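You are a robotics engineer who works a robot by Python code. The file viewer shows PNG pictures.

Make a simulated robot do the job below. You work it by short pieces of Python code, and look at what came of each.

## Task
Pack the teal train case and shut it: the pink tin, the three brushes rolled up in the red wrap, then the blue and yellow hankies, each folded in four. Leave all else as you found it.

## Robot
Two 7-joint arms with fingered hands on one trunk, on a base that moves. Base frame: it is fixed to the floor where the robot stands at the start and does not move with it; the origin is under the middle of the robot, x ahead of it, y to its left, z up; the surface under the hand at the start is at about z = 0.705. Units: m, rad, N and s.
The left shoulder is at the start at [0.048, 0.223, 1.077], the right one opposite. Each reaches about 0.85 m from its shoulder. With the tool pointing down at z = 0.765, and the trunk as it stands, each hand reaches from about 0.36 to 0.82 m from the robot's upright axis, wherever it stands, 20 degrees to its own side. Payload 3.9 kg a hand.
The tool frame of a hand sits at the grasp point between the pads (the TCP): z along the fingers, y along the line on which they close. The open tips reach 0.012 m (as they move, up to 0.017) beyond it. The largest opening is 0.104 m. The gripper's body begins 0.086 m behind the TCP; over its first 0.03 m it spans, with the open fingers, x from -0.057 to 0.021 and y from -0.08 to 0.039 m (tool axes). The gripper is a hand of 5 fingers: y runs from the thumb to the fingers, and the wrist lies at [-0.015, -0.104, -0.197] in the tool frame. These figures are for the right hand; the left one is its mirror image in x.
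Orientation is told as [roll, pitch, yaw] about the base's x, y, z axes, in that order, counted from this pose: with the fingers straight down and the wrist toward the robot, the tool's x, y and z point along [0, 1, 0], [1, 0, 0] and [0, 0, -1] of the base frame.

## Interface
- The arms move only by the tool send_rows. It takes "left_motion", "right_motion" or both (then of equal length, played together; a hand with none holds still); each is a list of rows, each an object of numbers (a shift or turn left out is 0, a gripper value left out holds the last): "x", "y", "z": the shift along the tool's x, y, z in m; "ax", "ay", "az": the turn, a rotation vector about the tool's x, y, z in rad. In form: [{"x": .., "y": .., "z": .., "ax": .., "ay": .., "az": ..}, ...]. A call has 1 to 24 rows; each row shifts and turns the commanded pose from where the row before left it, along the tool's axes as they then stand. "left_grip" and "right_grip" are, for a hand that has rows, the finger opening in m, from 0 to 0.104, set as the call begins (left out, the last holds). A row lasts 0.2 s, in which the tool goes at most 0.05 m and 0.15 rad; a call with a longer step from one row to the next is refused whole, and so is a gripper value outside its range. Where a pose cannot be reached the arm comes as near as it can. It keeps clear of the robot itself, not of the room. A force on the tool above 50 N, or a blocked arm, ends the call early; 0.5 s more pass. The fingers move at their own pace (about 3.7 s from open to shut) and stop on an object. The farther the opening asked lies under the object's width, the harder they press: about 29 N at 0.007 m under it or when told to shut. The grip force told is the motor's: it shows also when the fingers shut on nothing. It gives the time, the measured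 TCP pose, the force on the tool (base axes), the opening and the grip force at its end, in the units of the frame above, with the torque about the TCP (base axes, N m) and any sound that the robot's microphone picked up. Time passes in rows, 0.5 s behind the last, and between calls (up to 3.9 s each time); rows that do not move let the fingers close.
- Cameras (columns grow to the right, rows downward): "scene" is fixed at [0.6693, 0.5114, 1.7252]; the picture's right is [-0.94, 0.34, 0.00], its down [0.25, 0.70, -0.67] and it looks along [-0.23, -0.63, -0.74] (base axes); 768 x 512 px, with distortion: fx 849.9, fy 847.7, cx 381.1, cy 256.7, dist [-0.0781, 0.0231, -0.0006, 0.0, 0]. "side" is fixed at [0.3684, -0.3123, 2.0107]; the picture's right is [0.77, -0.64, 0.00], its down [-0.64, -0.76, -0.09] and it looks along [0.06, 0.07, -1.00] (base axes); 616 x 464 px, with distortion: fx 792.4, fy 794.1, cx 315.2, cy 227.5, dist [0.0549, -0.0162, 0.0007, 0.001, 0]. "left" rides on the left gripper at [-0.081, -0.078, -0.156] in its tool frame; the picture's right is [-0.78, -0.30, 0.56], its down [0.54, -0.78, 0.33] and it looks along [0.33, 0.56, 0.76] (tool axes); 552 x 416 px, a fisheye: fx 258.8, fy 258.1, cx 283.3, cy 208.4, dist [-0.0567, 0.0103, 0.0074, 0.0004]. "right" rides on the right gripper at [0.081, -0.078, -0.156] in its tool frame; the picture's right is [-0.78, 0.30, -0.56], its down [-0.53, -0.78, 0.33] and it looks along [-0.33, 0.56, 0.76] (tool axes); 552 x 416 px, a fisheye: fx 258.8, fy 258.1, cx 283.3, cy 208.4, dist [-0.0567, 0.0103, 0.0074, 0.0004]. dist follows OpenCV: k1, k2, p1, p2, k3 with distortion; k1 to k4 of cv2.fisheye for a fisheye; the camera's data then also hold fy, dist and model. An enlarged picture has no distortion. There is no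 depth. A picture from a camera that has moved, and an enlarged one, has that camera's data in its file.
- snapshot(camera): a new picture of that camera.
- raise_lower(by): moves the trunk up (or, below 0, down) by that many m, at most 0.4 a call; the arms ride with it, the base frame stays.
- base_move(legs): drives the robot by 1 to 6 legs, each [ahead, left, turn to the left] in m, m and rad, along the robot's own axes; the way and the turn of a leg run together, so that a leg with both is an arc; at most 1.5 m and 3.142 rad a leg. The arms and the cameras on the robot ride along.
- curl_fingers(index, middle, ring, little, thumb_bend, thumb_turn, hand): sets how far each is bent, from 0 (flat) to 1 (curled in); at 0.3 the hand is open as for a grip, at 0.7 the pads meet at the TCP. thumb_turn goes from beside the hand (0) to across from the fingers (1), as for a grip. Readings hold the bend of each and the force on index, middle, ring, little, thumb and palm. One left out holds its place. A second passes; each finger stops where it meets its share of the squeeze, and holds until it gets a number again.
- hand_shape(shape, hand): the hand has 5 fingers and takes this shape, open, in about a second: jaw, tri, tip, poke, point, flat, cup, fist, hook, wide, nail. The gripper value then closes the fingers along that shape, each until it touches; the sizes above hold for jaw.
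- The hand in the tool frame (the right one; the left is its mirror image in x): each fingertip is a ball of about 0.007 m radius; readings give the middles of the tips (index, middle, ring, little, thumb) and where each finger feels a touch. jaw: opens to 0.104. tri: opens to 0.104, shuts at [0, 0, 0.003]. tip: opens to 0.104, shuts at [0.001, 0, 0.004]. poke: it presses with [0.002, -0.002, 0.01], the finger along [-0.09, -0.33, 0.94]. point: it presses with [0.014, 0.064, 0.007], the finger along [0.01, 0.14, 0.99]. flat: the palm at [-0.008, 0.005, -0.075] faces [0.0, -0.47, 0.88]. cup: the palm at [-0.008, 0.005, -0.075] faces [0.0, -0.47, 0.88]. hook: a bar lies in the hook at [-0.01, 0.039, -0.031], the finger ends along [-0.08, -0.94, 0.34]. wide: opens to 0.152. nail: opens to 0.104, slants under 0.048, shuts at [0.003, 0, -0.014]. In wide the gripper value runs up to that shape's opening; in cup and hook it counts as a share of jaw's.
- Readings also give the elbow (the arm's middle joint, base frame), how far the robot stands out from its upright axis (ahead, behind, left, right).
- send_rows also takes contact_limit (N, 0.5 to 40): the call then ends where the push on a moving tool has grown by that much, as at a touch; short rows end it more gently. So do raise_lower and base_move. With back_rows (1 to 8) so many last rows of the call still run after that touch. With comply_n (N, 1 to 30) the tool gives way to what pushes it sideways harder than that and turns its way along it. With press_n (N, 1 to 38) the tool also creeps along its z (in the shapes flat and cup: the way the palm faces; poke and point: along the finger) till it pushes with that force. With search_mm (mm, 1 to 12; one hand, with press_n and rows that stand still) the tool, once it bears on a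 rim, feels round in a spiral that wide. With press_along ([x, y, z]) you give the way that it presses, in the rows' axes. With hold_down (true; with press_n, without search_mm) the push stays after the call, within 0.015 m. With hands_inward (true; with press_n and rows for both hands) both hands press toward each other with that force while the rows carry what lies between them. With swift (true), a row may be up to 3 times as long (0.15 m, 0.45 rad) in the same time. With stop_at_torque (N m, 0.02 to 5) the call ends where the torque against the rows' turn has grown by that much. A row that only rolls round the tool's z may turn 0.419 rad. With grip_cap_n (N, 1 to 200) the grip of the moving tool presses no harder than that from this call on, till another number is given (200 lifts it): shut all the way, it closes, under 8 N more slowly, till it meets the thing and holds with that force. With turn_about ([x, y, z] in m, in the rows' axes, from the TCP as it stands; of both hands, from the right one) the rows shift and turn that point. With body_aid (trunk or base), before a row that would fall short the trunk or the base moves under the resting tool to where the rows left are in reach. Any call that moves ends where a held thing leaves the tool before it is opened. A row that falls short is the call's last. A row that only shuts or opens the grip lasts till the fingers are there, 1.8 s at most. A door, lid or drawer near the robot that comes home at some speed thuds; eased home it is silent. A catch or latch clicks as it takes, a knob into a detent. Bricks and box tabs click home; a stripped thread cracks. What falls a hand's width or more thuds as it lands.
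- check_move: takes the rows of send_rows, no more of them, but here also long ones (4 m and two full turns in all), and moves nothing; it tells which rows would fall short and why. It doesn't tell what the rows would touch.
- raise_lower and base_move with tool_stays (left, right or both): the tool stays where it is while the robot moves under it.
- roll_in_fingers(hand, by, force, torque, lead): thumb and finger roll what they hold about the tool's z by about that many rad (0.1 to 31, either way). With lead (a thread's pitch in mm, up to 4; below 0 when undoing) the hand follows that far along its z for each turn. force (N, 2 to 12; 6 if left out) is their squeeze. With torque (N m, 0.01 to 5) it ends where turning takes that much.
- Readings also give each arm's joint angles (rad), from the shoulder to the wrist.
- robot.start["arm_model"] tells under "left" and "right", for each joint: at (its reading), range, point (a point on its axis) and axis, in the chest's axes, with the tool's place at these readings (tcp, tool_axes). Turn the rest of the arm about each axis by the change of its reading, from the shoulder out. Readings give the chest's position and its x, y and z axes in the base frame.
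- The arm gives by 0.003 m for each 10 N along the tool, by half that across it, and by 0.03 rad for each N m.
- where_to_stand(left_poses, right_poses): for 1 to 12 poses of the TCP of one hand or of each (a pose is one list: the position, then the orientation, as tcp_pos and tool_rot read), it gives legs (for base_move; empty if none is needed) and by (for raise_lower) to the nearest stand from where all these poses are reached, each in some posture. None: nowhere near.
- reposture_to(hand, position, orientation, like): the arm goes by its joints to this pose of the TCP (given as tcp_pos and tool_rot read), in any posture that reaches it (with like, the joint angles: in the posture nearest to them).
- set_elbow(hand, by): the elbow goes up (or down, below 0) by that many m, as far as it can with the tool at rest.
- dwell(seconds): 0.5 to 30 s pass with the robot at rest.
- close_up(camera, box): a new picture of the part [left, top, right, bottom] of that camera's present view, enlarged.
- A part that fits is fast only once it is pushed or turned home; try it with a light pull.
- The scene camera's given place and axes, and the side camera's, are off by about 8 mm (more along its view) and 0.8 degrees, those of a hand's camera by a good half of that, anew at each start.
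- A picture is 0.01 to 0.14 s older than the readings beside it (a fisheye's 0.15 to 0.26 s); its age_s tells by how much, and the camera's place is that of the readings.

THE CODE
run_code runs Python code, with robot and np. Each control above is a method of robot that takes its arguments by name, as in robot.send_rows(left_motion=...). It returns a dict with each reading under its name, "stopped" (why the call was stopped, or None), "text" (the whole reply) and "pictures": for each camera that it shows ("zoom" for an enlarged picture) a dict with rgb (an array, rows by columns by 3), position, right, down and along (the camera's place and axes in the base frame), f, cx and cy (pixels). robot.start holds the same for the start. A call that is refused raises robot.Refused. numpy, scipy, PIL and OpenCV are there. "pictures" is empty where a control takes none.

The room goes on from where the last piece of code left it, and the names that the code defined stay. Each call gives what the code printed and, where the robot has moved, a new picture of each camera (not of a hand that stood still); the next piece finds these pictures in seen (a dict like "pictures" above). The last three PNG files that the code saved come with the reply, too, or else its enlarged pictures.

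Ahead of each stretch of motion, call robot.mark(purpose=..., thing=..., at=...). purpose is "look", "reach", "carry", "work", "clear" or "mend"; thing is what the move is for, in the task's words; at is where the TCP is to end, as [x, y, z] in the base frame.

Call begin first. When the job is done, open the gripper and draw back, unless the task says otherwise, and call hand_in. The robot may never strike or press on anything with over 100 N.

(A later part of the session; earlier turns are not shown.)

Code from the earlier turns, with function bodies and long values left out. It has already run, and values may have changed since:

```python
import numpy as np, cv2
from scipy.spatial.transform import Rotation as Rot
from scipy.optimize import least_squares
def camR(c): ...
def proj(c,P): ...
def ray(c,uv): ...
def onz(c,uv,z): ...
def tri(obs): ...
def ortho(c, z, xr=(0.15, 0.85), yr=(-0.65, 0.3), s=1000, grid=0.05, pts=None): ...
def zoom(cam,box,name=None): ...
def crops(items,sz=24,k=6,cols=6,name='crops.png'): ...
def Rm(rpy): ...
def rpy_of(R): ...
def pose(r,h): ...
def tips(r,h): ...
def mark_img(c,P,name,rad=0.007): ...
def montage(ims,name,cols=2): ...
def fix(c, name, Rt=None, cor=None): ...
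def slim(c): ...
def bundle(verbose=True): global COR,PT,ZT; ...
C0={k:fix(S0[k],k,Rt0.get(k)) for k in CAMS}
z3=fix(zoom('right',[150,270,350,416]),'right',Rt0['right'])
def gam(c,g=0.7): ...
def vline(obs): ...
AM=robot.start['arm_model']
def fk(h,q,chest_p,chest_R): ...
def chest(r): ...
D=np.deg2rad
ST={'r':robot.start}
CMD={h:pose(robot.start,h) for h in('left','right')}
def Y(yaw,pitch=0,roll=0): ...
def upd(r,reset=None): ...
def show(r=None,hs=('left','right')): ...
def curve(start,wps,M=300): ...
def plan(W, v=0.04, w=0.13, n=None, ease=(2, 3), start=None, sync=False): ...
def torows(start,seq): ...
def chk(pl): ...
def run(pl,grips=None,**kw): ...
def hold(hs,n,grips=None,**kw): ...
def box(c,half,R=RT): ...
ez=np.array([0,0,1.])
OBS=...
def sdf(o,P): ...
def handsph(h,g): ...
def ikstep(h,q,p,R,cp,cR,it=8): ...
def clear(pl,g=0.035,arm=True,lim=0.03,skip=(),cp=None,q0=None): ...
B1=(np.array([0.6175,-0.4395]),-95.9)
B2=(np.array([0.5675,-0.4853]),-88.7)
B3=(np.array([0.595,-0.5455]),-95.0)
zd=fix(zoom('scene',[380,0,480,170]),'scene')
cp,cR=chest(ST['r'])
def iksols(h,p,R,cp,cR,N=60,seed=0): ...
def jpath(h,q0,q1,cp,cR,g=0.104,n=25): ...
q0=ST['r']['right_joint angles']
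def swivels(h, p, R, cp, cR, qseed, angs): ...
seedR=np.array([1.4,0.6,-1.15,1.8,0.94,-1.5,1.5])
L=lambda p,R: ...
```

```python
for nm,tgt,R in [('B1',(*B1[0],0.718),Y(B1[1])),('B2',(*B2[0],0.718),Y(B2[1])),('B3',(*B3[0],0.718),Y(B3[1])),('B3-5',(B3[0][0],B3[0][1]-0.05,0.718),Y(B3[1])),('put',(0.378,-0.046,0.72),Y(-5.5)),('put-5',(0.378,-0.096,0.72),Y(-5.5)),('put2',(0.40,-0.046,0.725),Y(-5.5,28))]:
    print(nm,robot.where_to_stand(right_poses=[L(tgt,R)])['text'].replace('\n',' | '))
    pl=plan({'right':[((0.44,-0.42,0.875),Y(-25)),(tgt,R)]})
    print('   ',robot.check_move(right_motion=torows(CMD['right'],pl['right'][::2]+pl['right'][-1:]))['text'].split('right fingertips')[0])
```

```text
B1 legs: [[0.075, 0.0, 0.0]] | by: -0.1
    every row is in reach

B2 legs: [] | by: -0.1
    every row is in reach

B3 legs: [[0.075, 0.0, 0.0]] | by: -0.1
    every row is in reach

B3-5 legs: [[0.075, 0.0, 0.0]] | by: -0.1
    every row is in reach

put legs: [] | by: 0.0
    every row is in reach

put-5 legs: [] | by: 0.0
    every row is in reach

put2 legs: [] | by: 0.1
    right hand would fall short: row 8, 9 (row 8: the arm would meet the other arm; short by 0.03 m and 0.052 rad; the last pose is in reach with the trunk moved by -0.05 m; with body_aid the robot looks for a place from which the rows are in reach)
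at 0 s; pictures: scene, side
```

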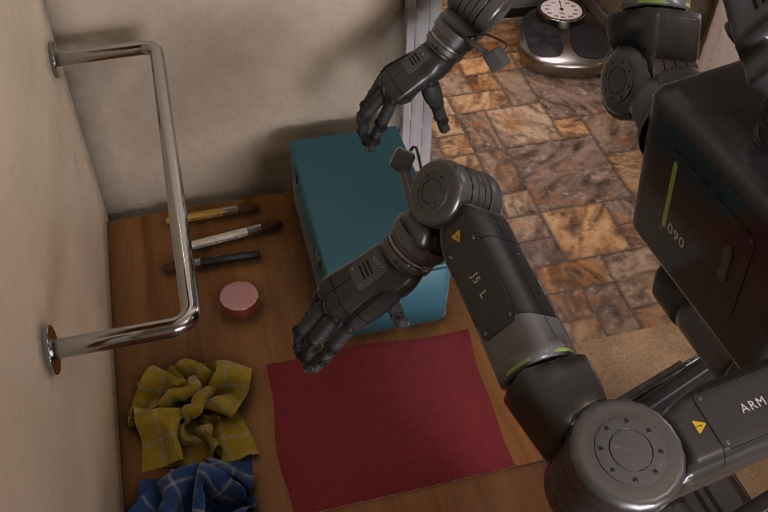

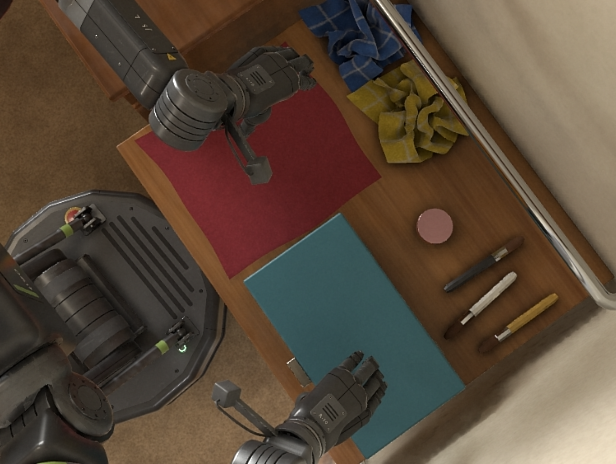

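```python
robot.mark(purpose='reach',thing='black brush',at=[0.6175,-0.4395,0.72])
r=upd(robot.base_move(legs=[[0,0.05,0]]),['left','right']);show()
cp,cR=chest(r);q0=r['right_joint angles']
for tgt,yw in [((0.47,-0.36,0.90),-25),((0.51,-0.39,0.89),-40),((0.53,-0.41,0.885),-50)]:
    for an,q,e in swivels('right',np.array(tgt),Y(yw),cp,cR,seedR,[10,17,25]):
        print(tgt,an,q.round(2),round(e,3),fk('right',q,cp,cR)[0][3].round(3),jpath('right',q0,q,cp,cR))
```

```text
t 1.6 stopped None base [-0.0016, 0.0507, 0.003] chest [0.0096, 0.0483, 1.0813]
left [ 0.499 -0.015  0.932] [0.1 0.2 0.1] err [0. 0. 0.] F [0.2, 0.0, 0.0] w 0.1036 g 0.0 ff [0.1, 0.0, 0.1, 0.1, 0.1, 0.0] elbow [0.375, 0.301, 1.085] q [1.721, 0.141, -1.419, 1.712, 0.96, -1.691, 1.484]
right [ 0.3063 -0.3564  0.9115] [0.1 0.  0.1] err [0. 0. 0.] F [-0.1, 0.3, -0.2] w 0.1036 g 0.1 ff [0.0, 0.0, 0.0, 0.0, 0.0, 0.0] elbow [-0.01, -0.376, 1.327] q [0.421, 2.519, -0.819, 2.454, 1.456, -0.117, 0.709]
(0.47, -0.36, 0.9) 10 [ 1.08  1.38 -0.8   2.07  0.98 -1.44  1.07] 0.0 [ 0.119 -0.492  1.043] ({'case': (0.035, 'tip', 0.62), 'rwall': (0.038, 'elbow', 1.0), 'frame': (0.034, 'elbow', 1.0)}, np.float64(0.04), np.float64(0.019))
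(0.47, -0.36, 0.9) 17 [ 0.81  1.3  -0.48  2.07  0.93 -1.52  1.  ] 0.0 [ 0.124 -0.486  1.012] ({'case': (0.04, 'tip', 0.46), 'rwall': (0.04, 'elbow', 1.0), 'frame': (0.036, 'elbow', 1.0)}, np.float64(0.026), np.float64(0.014))
(0.47, -0.36, 0.9) 25 [ 0.68  1.19 -0.27  2.07  0.86 -1.62  0.92] 0.0 [ 0.131 -0.475  0.979] ({'case': (0.041, 'tip', 0.38), 'rwall': (0.045, 'elbow', 0.96), 'frame': (0.04, 'elbow', 0.96)}, np.float64(0.021), np.float64(0.012))
(0.51, -0.39, 0.89) 10 [ 1.3   1.27 -1.05  1.88  0.88 -1.52  1.24] 0.0 [ 0.159 -0.48   1.04 ] ({'case': (0.018, 'tip', 0.62), 'frame': (0.026, 'elbow', 1.0), 'rwall': (0.032, 'elbow', 0.96)}, np.float64(0.064), np.float64(0.026))
(0.51, -0.39, 0.89) 17 [ 1.07  1.21 -0.76  1.88  0.82 -1.6   1.17] 0.0 [ 0.162 -0.474  1.012] ({'case': (0.029, 'tip', 0.67), 'frame': (0.029, 'elbow', 0.96), 'rwall': (0.035, 'elbow', 0.96)}, np.float64(0.052), np.float64(0.015))
(0.51, -0.39, 0.89) 25 [ 0.91  1.12 -0.52  1.88  0.73 -1.68  1.09] 0.0 [ 0.168 -0.463  0.98 ] ({'case': (0.037, 'tip', 0.58), 'frame': (0.033, 'elbow', 0.92), 'rwall': (0.039, 'elbow', 0.88)}, np.float64(0.038), np.float64(0.005))
(0.53, -0.41, 0.885) 10 [ 1.37  1.2  -1.13  1.75  0.84 -1.58  1.34] 0.0 [ 0.181 -0.471  1.04 ] ({'case': (0.01, 'tip', 0.58), 'frame': (0.025, 'elbow', 0.92), 'rwall': (0.032, 'elbow', 0.92)}, np.float64(0.076), np.float64(0.031))
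(0.53, -0.41, 0.885) 17 [ 1.18  1.15 -0.87  1.75  0.76 -1.65  1.27] 0.0 [ 0.184 -0.465  1.013] ({'case': (0.021, 'tip', 0.71), 'frame': (0.028, 'elbow', 0.92), 'rwall': (0.034, 'elbow', 0.88)}, np.float64(0.066), np.float64(0.018))
(0.53, -0.41, 0.885) 25 [ 1.02  1.07 -0.63  1.75  0.67 -1.72  1.19] 0.0 [ 0.189 -0.455  0.983] ({'case': (0.031, 'tip', 0.71), 'frame': (0.031, 'elbow', 0.88), 'rwall': (0.037, 'elbow', 0.88)}, np.float64(0.054), np.float64(0.005))
at 2 s; pictures: scene, right, left, side
```

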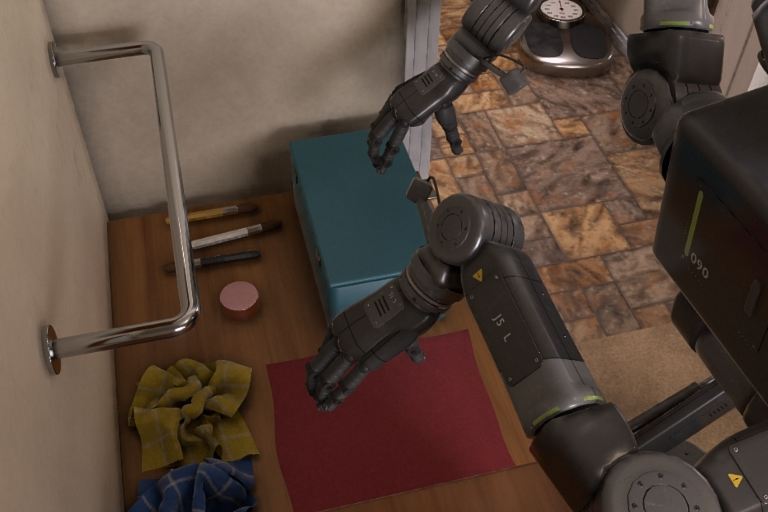

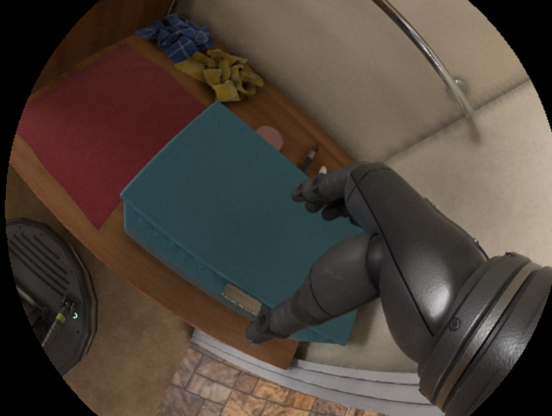

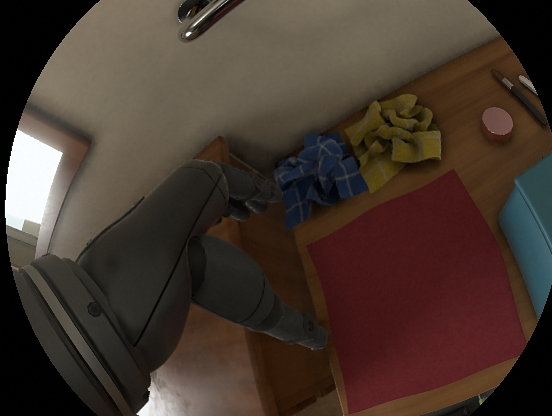

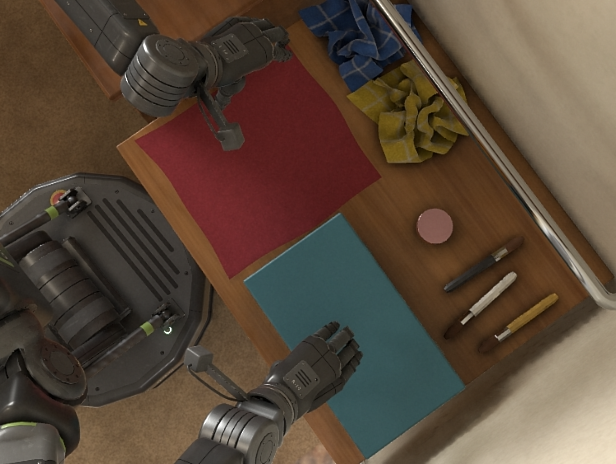

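```python
tgt=np.array([0.515,-0.39,0.895]);R=Y(-40)
an,q,e=swivels('right',tgt,R,cp,cR,seedR,[17])[0]
upd(robot.hand_shape(shape='tri',hand='right'))
r=upd(robot.reposture_to(hand='right',position=[float(v) for v in tgt],orientation=[float(v) for v in rpy_of(R)],like=[float(v) for v in q]))
CMD['right']=(tgt,R);show();print(q,r['right_fingertips'],r['right_bend'])
pl=plan({'right':[((0.555,-0.42,0.855),Y(-58)),((0.588,-0.437,0.795),Y(-82)),((*B1[0],0.752),Y(B1[1]))],
         'left':[((0.48,0.10,0.97),Y(-5)),((0.47,0.2,0.97),Y(-15))]},v=0.03,w=0.1)
q=clear(pl,0.05);r=chk(pl)
```

```text
t 6.2 stopped None base [-0.0016, 0.0506, 0.003] chest [0.0109, 0.0483, 1.0808]
left [ 0.4993 -0.0143  0.9321] [0.  0.2 0.1] err [0.3 0.7 0.1] F [0.1, 0.0, 0.1] w 0.1036 g 0.0 ff [0.1, 0.0, 0.0, 0.1, 0.0, 0.0] elbow [0.375, 0.302, 1.085] q [1.723, 0.145, -1.417, 1.717, 0.962, -1.695, 1.485]
right [ 0.5145 -0.39    0.8949] [  0.    0.1 -40. ] err [-0.5  0.  -0.1] F [-0.2, 0.0, -0.1] w 0.1021 g 0.0 ff [0.0, 0.1, 0.0, 0.0, 0.0, 0.0] elbow [0.167, -0.472, 1.013] q [1.103, 1.196, -0.764, 1.868, 0.82, -1.62, 1.161]
[ 1.1188  1.2004 -0.7944  1.8569  0.8241 -1.6027  1.1632] [[0.0081, 0.0583, 0.0031], [-0.0092, 0.0586, 0.0043], [-0.0246, -0.0074, -0.055], [-0.0358, -0.0083, -0.0616], [0.0001, -0.06, 0.0016]] [0.31, 0.3, 0.95, 0.96, 0.3, 0.97]
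right 12 rows {('rail', 'cam'): (0.025, 5)} ('ikerr 0.000', 'elbow', array([ 0.31 , -0.337,  0.962]), 'q', array([ 1.25,  0.57, -0.9 ,  0.77,  0.38, -1.67,  1.71]))
left 12 rows {} ('ikerr 0.000', 'elbow', array([0.273, 0.514, 1.079]), 'q', array([ 1.69,  0.88, -1.23,  2.14,  1.2 , -1.49,  0.97]))
arm-arm 0.156 0
every row is in reach
left fingertips at the last pose, as now bent (base frame): [[0.524, 0.181, 0.968], [0.529, 0.197, 0.966], [0.535, 0.213, 0.97], [0.536, 0.229, 0.989], [0.413, 0.217, 0.968]]
right fingertips at the last pose, as now bent (base frame): [[0.62, -0.498, 0.749], [0.603, -0.497, 0.748], [0.593, -0.43, 0.807], [0.583, -0.428, 0.814], [0.624, -0.38, 0.75]]
at 6 s; pictures: scene, right, side
```

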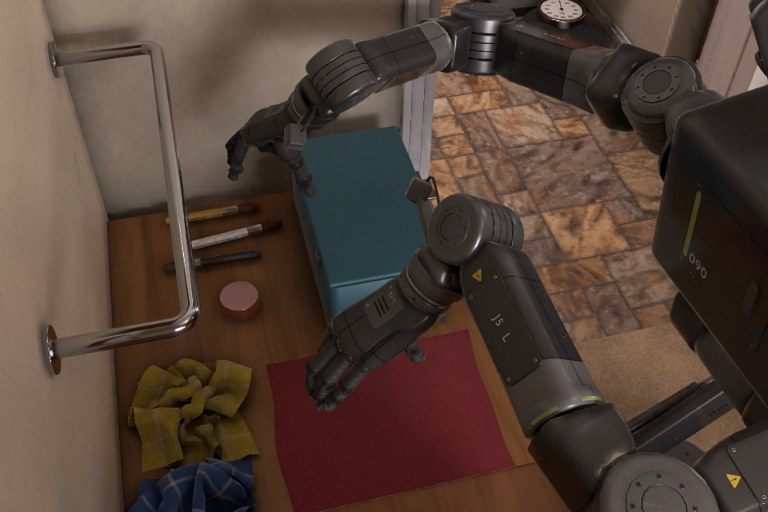

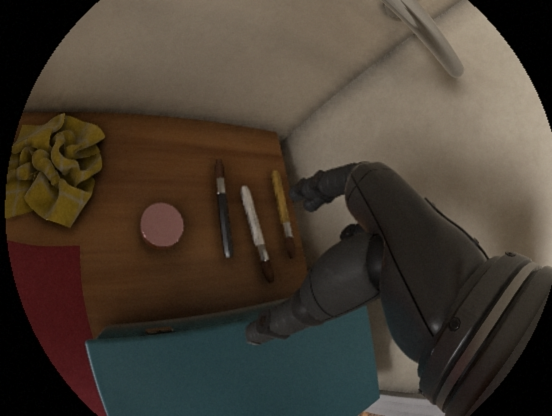

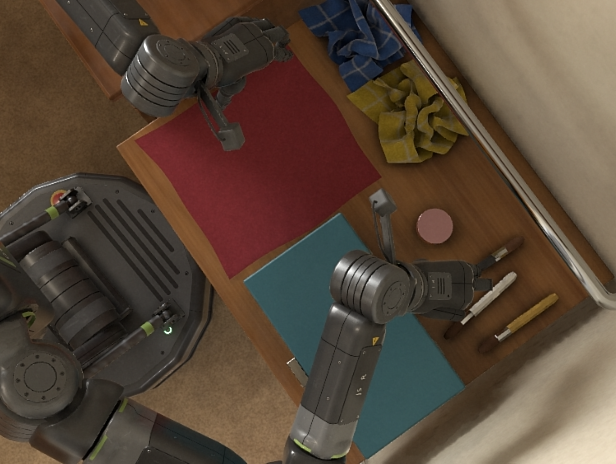

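```python
def hcam(h,c=None):
    c=c or robot.snapshot(camera=h)['pictures'][h]
    return fix(c,h,pose(ST['r'],h)[1])
def hzoom(h,box): return fix(zoom(h,box),h,pose(ST['r'],h)[1])
def zat(cam,P,half):
    # zoom of a camera round a 3D point
    c=hcam(cam) if cam in('left','right') else C0[cam]
    u,v=proj(c,P)[0];H,W=c['rgb'].shape[:2]
    b=[max(0,u-half),max(0,v-half),min(W,u+half),min(H,v+half)]
    return hzoom(cam,b) if cam in('left','right') else fix(zoom(cam,b),cam)
V1=zat('right',(0.6,-0.44,0.71),100);V1full=hcam('right');V1R=pose(ST['r'],'right')[1]
ortho(V1,0.712,xr=(0.47,0.73),yr=(-0.6,-0.28),s=3000,grid=0.02).save('b1.png')
robot.mark(purpose='reach',thing='black brush',at=[0.6175,-0.4395,0.72])
r=run(pl,{'right':0.034});show();print(r['right_fingertips'])
V2=zat('right',(0.6175,-0.46,0.712),110)
ortho(V2,0.712,xr=(0.47,0.73),yr=(-0.6,-0.28),s=3000,grid=0.02,pts=tips(r,'right')).save('b2.png')
```

```text
t 10.0 stopped None base [-0.0016, 0.0506, 0.003] chest [0.0114, 0.0501, 1.0808]
left [0.47   0.2016 0.9705] [ -0.1  -0.1 -15.2] err [0.  1.6 0.5] F [0.0, -0.1, 0.1] w 0.1036 g 0.0 ff [0.0, 0.1, 0.0, 0.1, 0.0, 0.0] elbow [0.27, 0.516, 1.08] q [1.691, 0.887, -1.22, 2.147, 1.21, -1.492, 0.96]
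right [ 0.618  -0.4399  0.7517] [  0.    0.  -95.8] err [ 0.5 -0.4 -0.3] F [-0.1, 0.0, -0.3] w 0.0351 g 0.0 ff [0.0, 0.0, 0.1, 0.0, 0.1, 0.0] elbow [0.309, -0.337, 0.961] q [1.241, 0.572, -0.871, 0.775, 0.36, -1.672, 1.702]
[[0.0087, 0.0243, 0.0041], [-0.0093, 0.0234, 0.0021], [-0.0246, -0.0074, -0.055], [-0.0353, -0.0077, -0.0607], [-0.0002, -0.0243, 0.0034]]
at 10 s; pictures: scene, right, left, side, b1.png, b2.png
```

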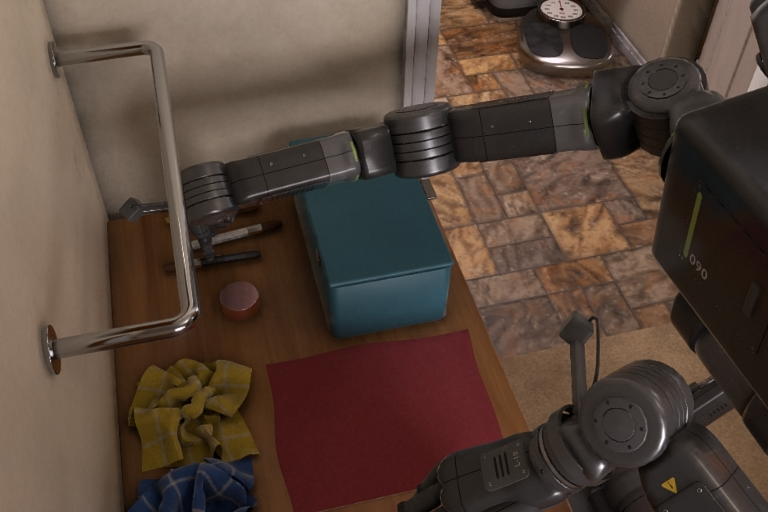

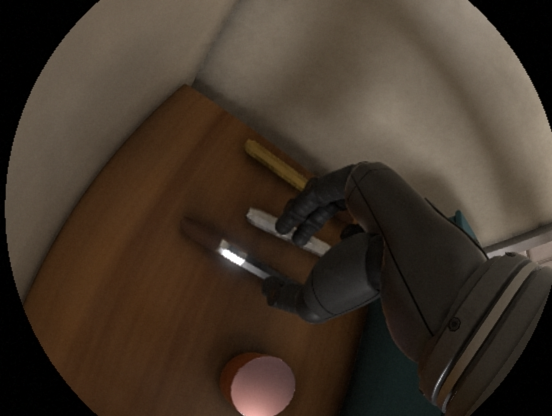

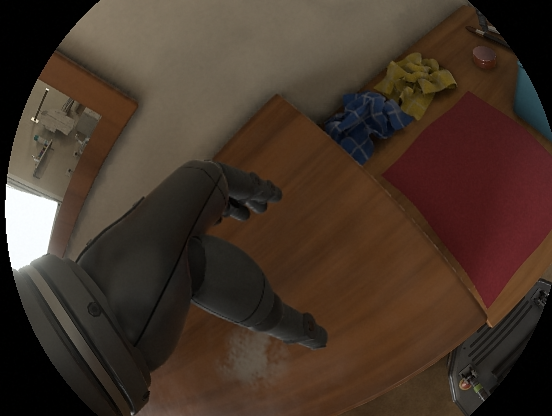

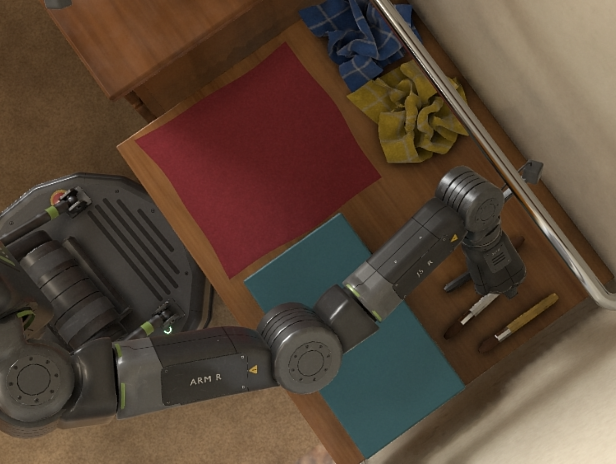

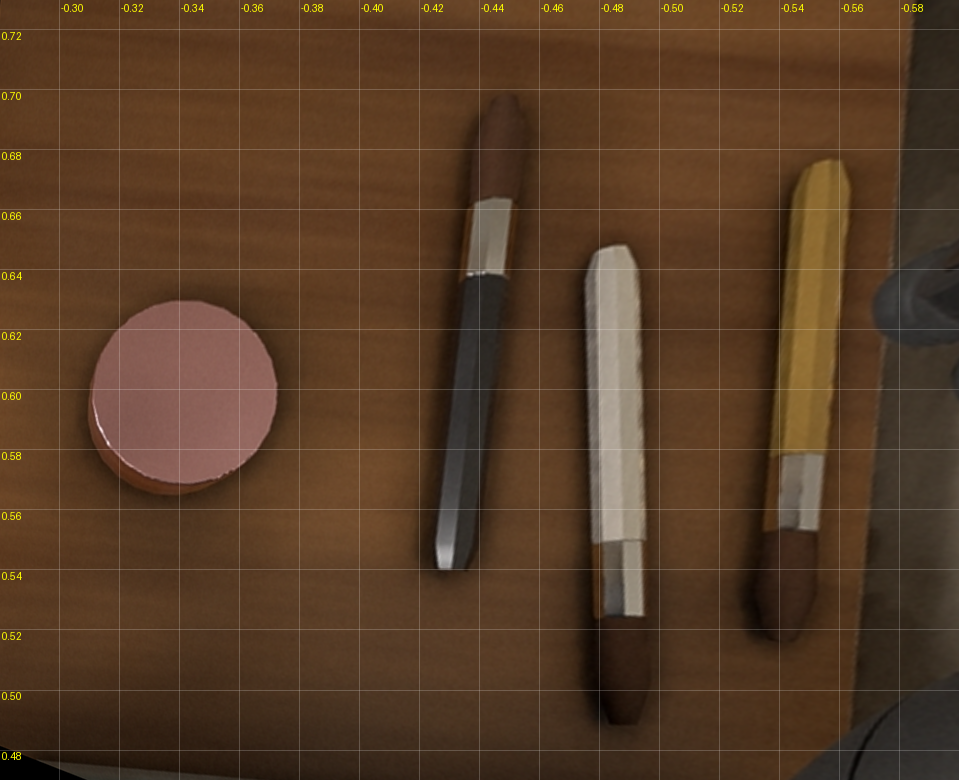

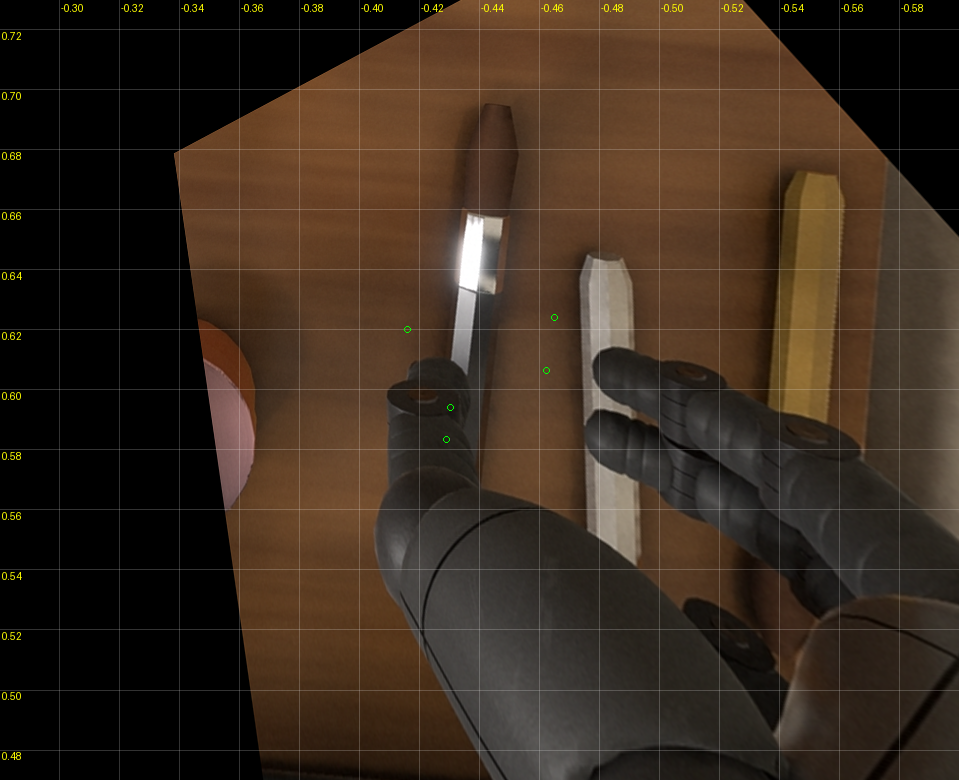

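```python
R=Y(B1[1]);xy=(0.6165,-0.438)
seq=[(np.array([*xy,z]),R) for z in (0.745,0.738,0.732,0.727,0.723,0.720,0.717,0.714,0.712)]
r=run({'right':seq},contact_limit=2.0);show(hs=['right']);print(r['text'])
```

```text
STOPPED stopped in row 8 (right hand): the force on the tool changed by as much as was asked; the commanded pose now lies on the row's line, as far along as the tool got
t 12.2 stopped stopped in row 8 (right hand): the force on the tool changed by as much as was asked; the commanded pose now lies on the row's line, as far along as the tool got base [-0.0016, 0.0506, 0.003] chest [0.0114, 0.0501, 1.0807]
right [ 0.6173 -0.4386  0.7218] [  0.    0.  -95.8] err [0. 0. 0.] F [0.3, 0.2, 1.3] w 0.0348 g 0.1 ff [0.0, 1.2, 0.0, 0.0, 0.1, 0.0] elbow [0.309, -0.328, 0.95] q [1.211, 0.541, -0.869, 0.712, 0.342, -1.606, 1.719]
clock: 12.2
left_tcp_pos: [0.4701, 0.2015, 0.9703]
left_tool_rot: [-0.002, -0.002, -0.265]
left_wrist_force: [0.0, 0.0, 0.1]
left_wrist_torque: [0.0, 0.0, -0.01]
left_grip_width: 0.1036
left_grasp_force: 0.1
left_shape: jaw
left_bend: [0.3, 0.3, 0.3, 0.3, 0.3, 0.97]
left_finger forces: [0.0, 0.0, 0.0, 0.0, 0.0, 0.0]
left_fingertips: [[-0.0061, 0.0585, 0.0027], [0.0119, 0.0592, 0.0033], [0.0281, 0.0605, 0.0003], [0.0428, 0.0564, -0.0184], [-0.0004, -0.0587, 0.0015]]
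left_joint angles: [1.691, 0.885, -1.22, 2.147, 1.21, -1.492, 0.96]
left_elbow: [0.27, 0.516, 1.08]
right_tcp_pos: [0.6173, -0.4386, 0.7218]
right_tool_rot: [0.0, 0.0, -1.672]
right_wrist_force: [0.3, 0.2, 1.3]
right_wrist_torque: [-0.05, 0.03, -0.01]
right_grip_width: 0.0348
right_grasp_force: 0.1
right_shape: tri
right_bend: [0.57, 0.57, 0.95, 0.96, 0.56, 1.0]
right_finger forces: [0.0, 1.2, 0.0, 0.0, 0.1, 0.0]
right_fingertips: [[0.0087, 0.0243, 0.0041], [-0.0087, 0.0237, 0.004], [-0.0246, -0.0074, -0.055], [-0.0353, -0.0077, -0.0607], [-0.0002, -0.0243, 0.0034]]
right_touch: [-, [-0.0075, 0.0412, 0.001], -, -, -]
right_joint angles: [1.211, 0.541, -0.869, 0.712, 0.342, -1.606, 1.719]
right_elbow: [0.309, -0.328, 0.95]
right joints allow a turn about the tool's z of: [0.175, -2.269]
trunk travel left (down, up): [-0.198, 0.194]
robot x, y, heading: [-0.0016, 0.0506, 0.003]
stands out: [0.65, 0.42, 0.54, 0.55]
chest position: [0.0114, 0.0501, 1.0807]
chest axes: [[0.9906, 0.0016, -0.1367], [-0.0015, 1.0, 0.0004], [0.1367, -0.0001, 0.9906]]
stopped in row 8 (right hand): the force on the tool changed by as much as was asked; the commanded pose now lies on the row's line, as far along as the tool got
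at 12 s; pictures: scene, right, side
```

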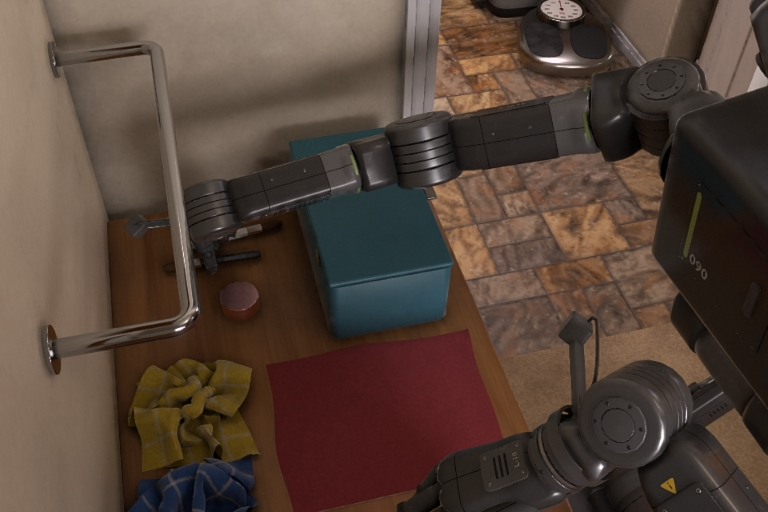

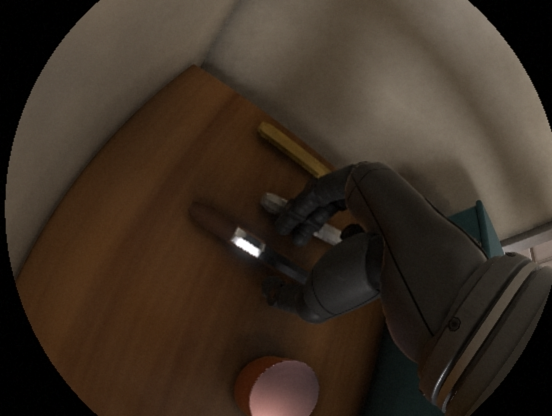

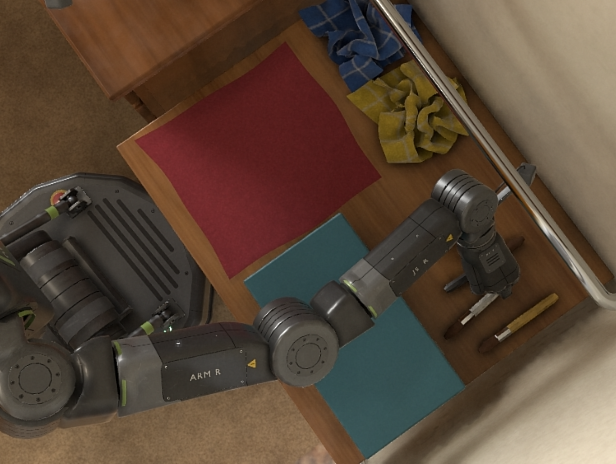

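```python
xy=(0.617,-0.4378)
seq=[(np.array([*xy,z]),R) for z in (0.7222,0.7222,0.721,0.7195,0.718,0.7165,0.715,0.7135)]
r=run({'right':seq},{'right':0.021},contact_limit=1.5);show(hs=['right']);print(r['right_fingertips'],r.get('right_touch'))
```

```text
STOPPED stopped in row 6 (right hand): the force on the tool changed by as much as was asked; the commanded pose now lies on the row's line, as far along as the tool got
t 14.0 stopped stopped in row 6 (right hand): the force on the tool changed by as much as was asked; the commanded pose now lies on the row's line, as far along as the tool got base [-0.0016, 0.0506, 0.003] chest [0.0113, 0.0502, 1.0808]
right [ 0.6169 -0.4377  0.7195] [  0.    0.  -95.8] err [0. 0. 0.] F [-0.1, 0.1, 0.1] w 0.0204 g 0.1 ff [0.0, 0.0, 0.0, 0.0, 0.0, 0.0] elbow [0.309, -0.327, 0.949] q [1.206, 0.539, -0.866, 0.712, 0.34, -1.602, 1.723]
[[0.0099, 0.0182, 0.0034], [-0.0084, 0.0184, 0.0034], [-0.0251, -0.0064, -0.0555], [-0.0363, -0.0081, -0.0618], [0.0004, -0.0195, 0.0036]] None
at 14 s; pictures: scene, right, side
```

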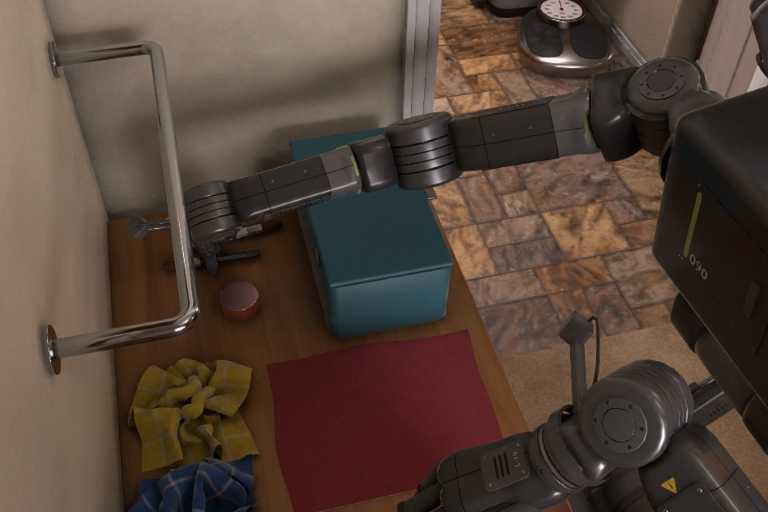

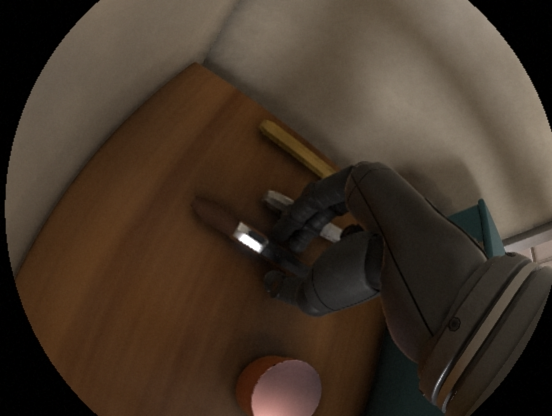

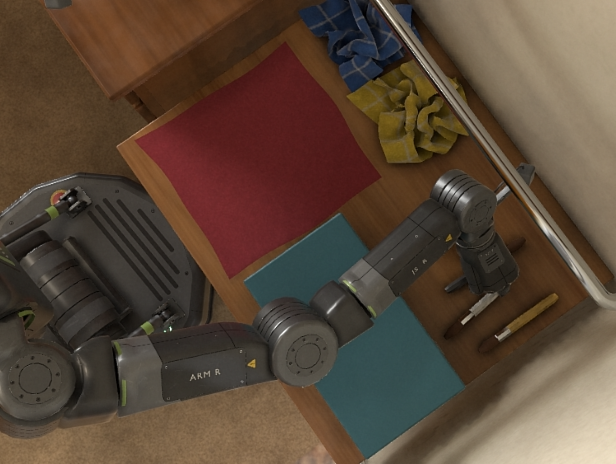

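```python
seq=[(np.array([*xy,z]),R) for z in (0.7175,0.7175,0.7175,0.7175,0.7175)]
r=run({'right':seq},{'right':0.0},grip_cap_n=10);show(hs=['right']);print(r['right_fingertips'],r.get('right_touch'))
V3=zat('right',(0.6175,-0.44,0.712),70);gam(V3).save('z1.png')
```

```text
t 15.5 stopped None base [-0.0016, 0.0506, 0.003] chest [0.0113, 0.0503, 1.0808]
right [ 0.6168 -0.4375  0.7182] [  0.    0.  -96.3] err [-0.2  0.3  0.7] F [-0.1, 0.2, 1.4] w 0.01 g 10.5 ff [6.0, 4.3, 0.0, 0.0, 10.3, 0.0] elbow [0.31, -0.325, 0.949] q [1.208, 0.532, -0.866, 0.696, 0.339, -1.6, 1.726]
[[0.0091, 0.0131, 0.0041], [-0.0087, 0.0126, 0.0032], [-0.0245, -0.0074, -0.0626], [-0.0358, -0.0079, -0.0679], [0.0004, -0.0132, 0.003]] [[0.0088, 0.0085, 0.0041], [-0.0089, 0.0082, 0.0027], None, None, [0.0002, -0.0085, 0.0031]]
at 16 s; pictures: scene, right, side, z1.png
```

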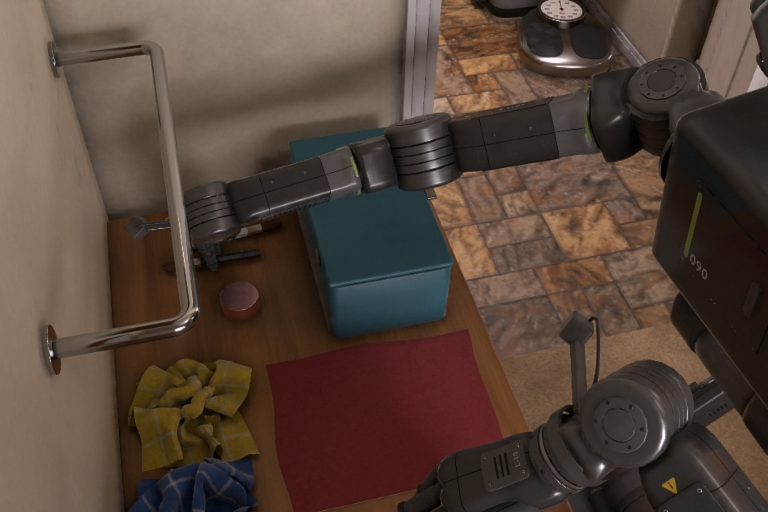

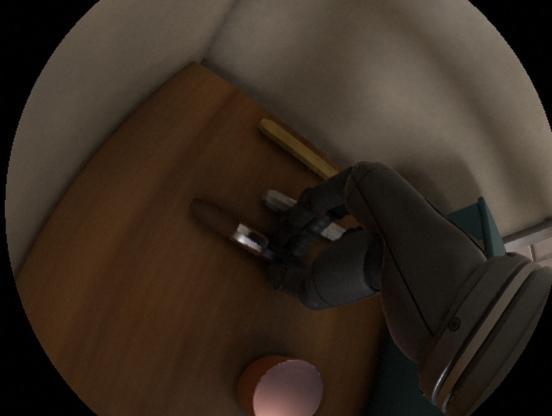

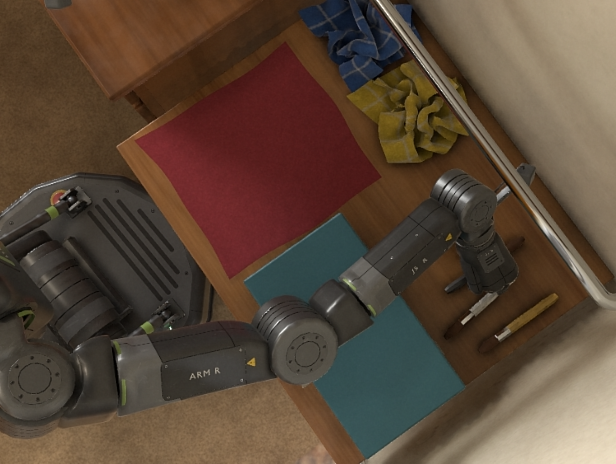

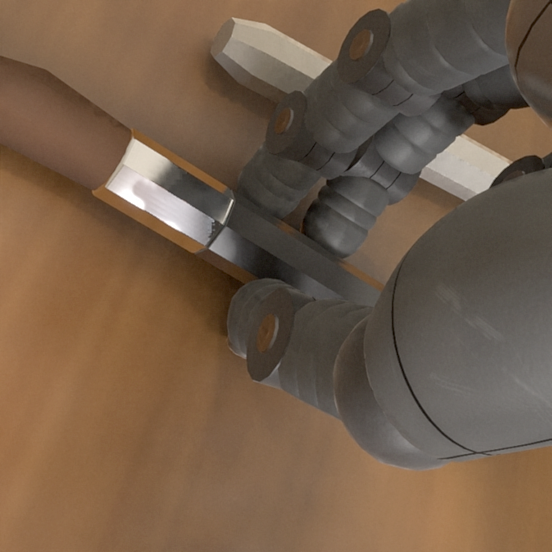

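```python
OBS['hank']=box((0.71,-0.09,0.725),(0.095,0.18,0.022))
OBS['tin']=box((0.594,-0.339,0.717),(0.029,0.029,0.012))
_hs=handsph;HELD={'left':[],'right':[]}
def handsph(h,g):
    n,A,rad=_hs(h,g)
    for s in HELD[h]: n=n+['held'];A=np.r_[A,[s[:3]]];rad=np.r_[rad,s[3]]
    return n,A,rad
HELD['right']=[(x,0,0.005,0.008) for x in np.linspace(-0.078,0.078,5)]
WY=-5.7;wx=np.array([np.cos(D(WY)),np.sin(D(WY)),0]);wy=np.array([-wx[1],wx[0],0])
P1=np.array([0.381,-0.055,0.0])
def carry_wps(xy,yaw,P,zend):
    return [((*xy,0.755),Y(yaw)),((0.585,-0.33,0.772),Y(-82)),((0.555,-0.19,0.778),Y(-55)),((0.47,-0.085,0.772),Y(-22)),((P[0]+0.008,P[1],0.752),Y(WY)),((P[0],P[1],zend),Y(WY))]
pl=plan({'right':carry_wps(xy,B1[1],P1,0.7225)},v=0.042,w=0.13,ease=(3,4))
q=clear(pl,0.015,skip=('table',));r=chk(pl)
```

```text
right 18 rows {('tin', 'tip'): (0.028, 3), ('tin', 'held'): (0.027, 3), ('case', 'held'): (-0.001, 8), ('hank', 'held'): (0.015, 5), ('case', 'elbow'): (0.007, 13), ('hank', 'tip'): (0.024, 6), ('case', 'fore'): (0.028, 17)} ('ikerr 0.000', 'elbow', array([ 0.232, -0.356,  0.876]), 'q', array([ 0.85,  0.66, -1.31,  2.3 ,  0.22, -1.72,  1.46]))
every row is in reach
right fingertips at the last pose, as now bent (base frame): [[0.395, -0.046, 0.719], [0.394, -0.064, 0.72], [0.372, -0.078, 0.786], [0.37, -0.089, 0.791], [0.369, -0.052, 0.72]]
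at 16 s; pictures: scene, side
```

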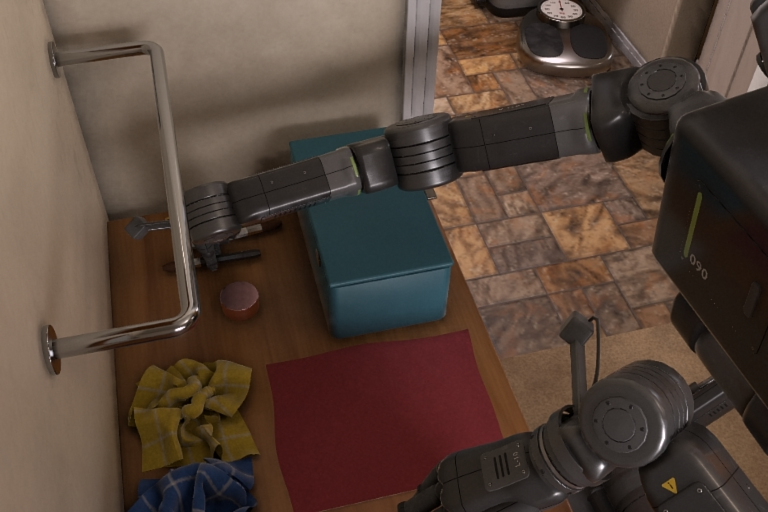

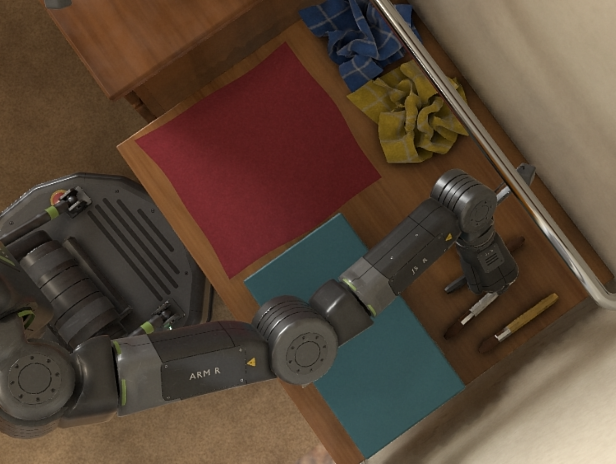

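```python
cp,cR=chest(ST['r'])
def carry_wps(xy,yaw,P,zend):
    return [((*xy,0.755),Y(yaw)),((0.60,-0.33,0.775),Y(-82)),((0.585,-0.19,0.785),Y(-58)),((0.50,-0.08,0.778),Y(-24)),((P[0]+0.010,P[1],0.752),Y(WY)),((P[0],P[1],zend),Y(WY))]
pl=plan({'right':carry_wps(xy,B1[1],P1,0.7225)},v=0.042,w=0.13,ease=(3,4))
for an,q,e in swivels('right',*CMD['right'],cp,cR,np.array(ST['r']['right_joint angles']),[10,-5,-20]):
    print(an,fk('right',q,cp,cR)[0][3]);clear(pl,0.015,skip=('table',),q0={'right':q},lim=0.05)
```

```text
10 [ 0.3163 -0.3361  0.9775]
right 19 rows {('bwall', 'cam'): (0.049, 1), ('tin', 'thumb'): (0.039, 0), ('tin', 'tip'): (0.03, 3), ('rail', 'wrist'): (0.03, 2), ('tin', 'held'): (0.029, 3), ('case', 'held'): (0.028, 8), ('hank', 'held'): (0.019, 5), ('hank', 'tip'): (0.023, 6), ('case', 'elbow'): (0.045, 18)} ('ikerr 0.000', 'elbow', array([ 0.28 , -0.362,  0.94 ]), 'q', array([ 1.17,  0.68, -1.65,  2.3 ,  0.35, -1.65,  1.72]))
-5 [ 0.3218 -0.3388  0.9993]
right 19 rows {('bwall', 'cam'): (0.049, 1), ('tin', 'thumb'): (0.039, 0), ('tin', 'tip'): (0.03, 3), ('rail', 'wrist'): (0.03, 2), ('tin', 'held'): (0.029, 3), ('case', 'held'): (0.028, 8), ('hank', 'held'): (0.019, 5), ('hank', 'tip'): (0.023, 6)} ('ikerr 0.000', 'elbow', array([ 0.31 , -0.353,  0.989]), 'q', array([ 1.41,  0.65, -1.89,  2.3 ,  0.43, -1.57,  1.91]))
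-20 [ 0.3288 -0.3357  1.0206]
right 19 rows {('bwall', 'cam'): (0.049, 1), ('tin', 'thumb'): (0.039, 0), ('tin', 'tip'): (0.03, 3), ('rail', 'wrist'): (0.03, 2), ('tin', 'held'): (0.029, 3), ('case', 'held'): (0.028, 8), ('hank', 'held'): (0.019, 5), ('hank', 'tip'): (0.023, 6)} ('ikerr 0.000', 'elbow', array([ 0.336, -0.33 ,  1.043]), 'q', array([ 1.63,  0.56, -2.13,  2.3 ,  0.5 , -1.48,  2.1 ]))
at 16 s; pictures: none, as the robot has not moved
```

```python
robot.mark(purpose='carry',thing='black brush',at=[0.381,-0.055,0.72])
upd(robot.set_elbow(hand='right',by=0.05));show(hs=['right'])
r=run(pl);show(hs=['right']);print(r['right_fingertips'],r.get('right_touch'))
V3=zat('right',CMD['right'][0],130);gam(V3).save('z1.png')
```

```text
t 16.9 stopped None base [-0.0016, 0.0506, 0.003] chest [0.0113, 0.0503, 1.0807]
right [ 0.6168 -0.4378  0.7182] [  0.1   0.  -96.4] err [-0.2  0.   0.7] F [-0.1, 0.4, 1.0] w 0.0102 g 10.1 ff [5.9, 4.3, 0.0, 0.0, 10.4, 0.0] elbow [0.318, -0.341, 0.995] q [1.408, 0.604, -1.506, 0.7, 0.86, -1.489, 1.892]
t 21.0 stopped None base [-0.0016, 0.0506, 0.003] chest [0.0107, 0.0509, 1.0809]
right [ 0.3816 -0.0538  0.7229] [-0.2  0.1 -6. ] err [0.6 1.2 0.4] F [-0.3, 0.0, -0.1] w 0.0102 g 9.5 ff [5.9, 4.5, 0.0, 0.0, 10.4, 0.1] elbow [0.305, -0.353, 0.979] q [1.363, 0.644, -1.843, 2.292, 0.424, -1.602, 1.874]
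[[0.0091, 0.0131, 0.0041], [-0.0087, 0.0126, 0.0032], [-0.0249, -0.0032, -0.0654], [-0.0373, -0.006, -0.0709], [0.0004, -0.0132, 0.003]] [[0.009, 0.0083, 0.0048], [-0.0091, 0.008, 0.003], None, None, [-0.0002, -0.0088, 0.0029]]
at 21 s; pictures: scene, right, side, z1.png
```

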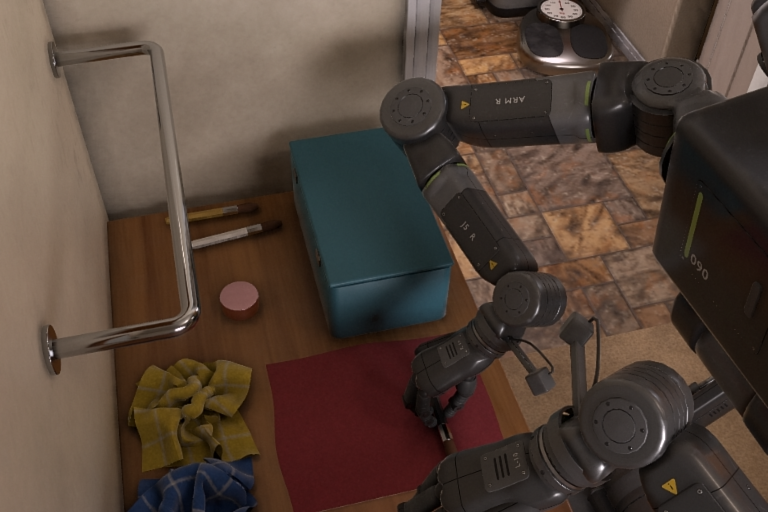

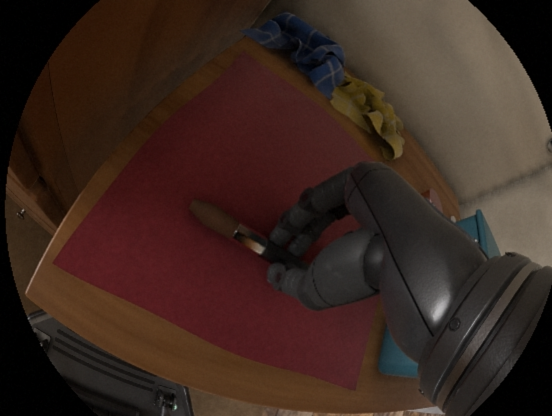

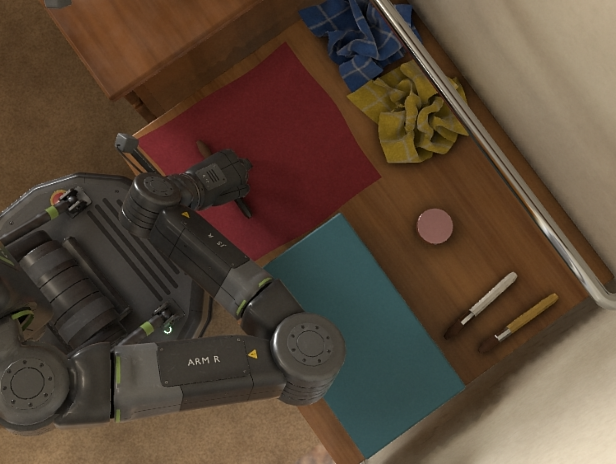

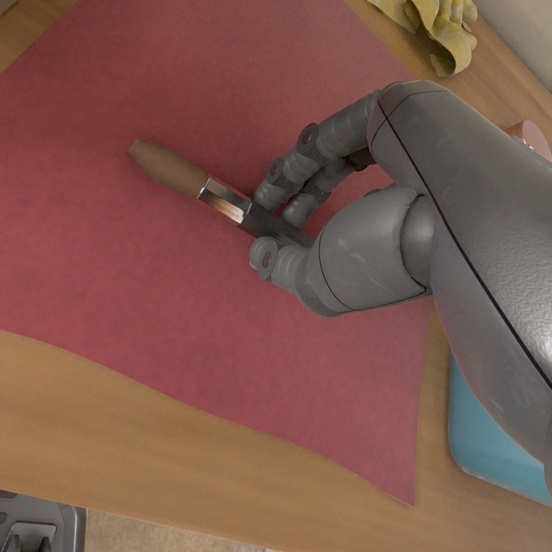

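```python
zb2=fix(zoom('side',[420,200,580,370]),'side')
ortho(zb2,0.712,xr=(0.47,0.73),yr=(-0.6,-0.28),s=3000,grid=0.02).save('b1.png')
HELD['right']=[]
def back_wps(P,xy,yaw):
    return [((P[0],P[1],0.75),Y(WY)),((0.48,-0.09,0.775),Y(-28)),((0.56,-0.2,0.775),Y(-60)),((xy[0],xy[1]+0.08,0.77),Y(-85)),((*xy,0.752),Y(yaw)),((*xy,0.7178),Y(yaw))]
pl=plan({'right':back_wps(P1,(0.5675,-0.4843),-88.7)},v=0.045,w=0.13,ease=(2,4))
q=clear(pl,0.025,skip=('table',),lim=0.04)
```

```text
right 18 rows {('case', 'palm'): (0.033, 8), ('hank', 'tip'): (0.025, 9), ('tin', 'tip'): (0.03, 12)} ('ikerr 0.000', 'elbow', array([ 0.262, -0.41 ,  1.005]), 'q', array([ 1.38,  0.88, -1.54,  1.05,  0.85, -1.42,  1.87]))
at 21 s; pictures: b1.png
```

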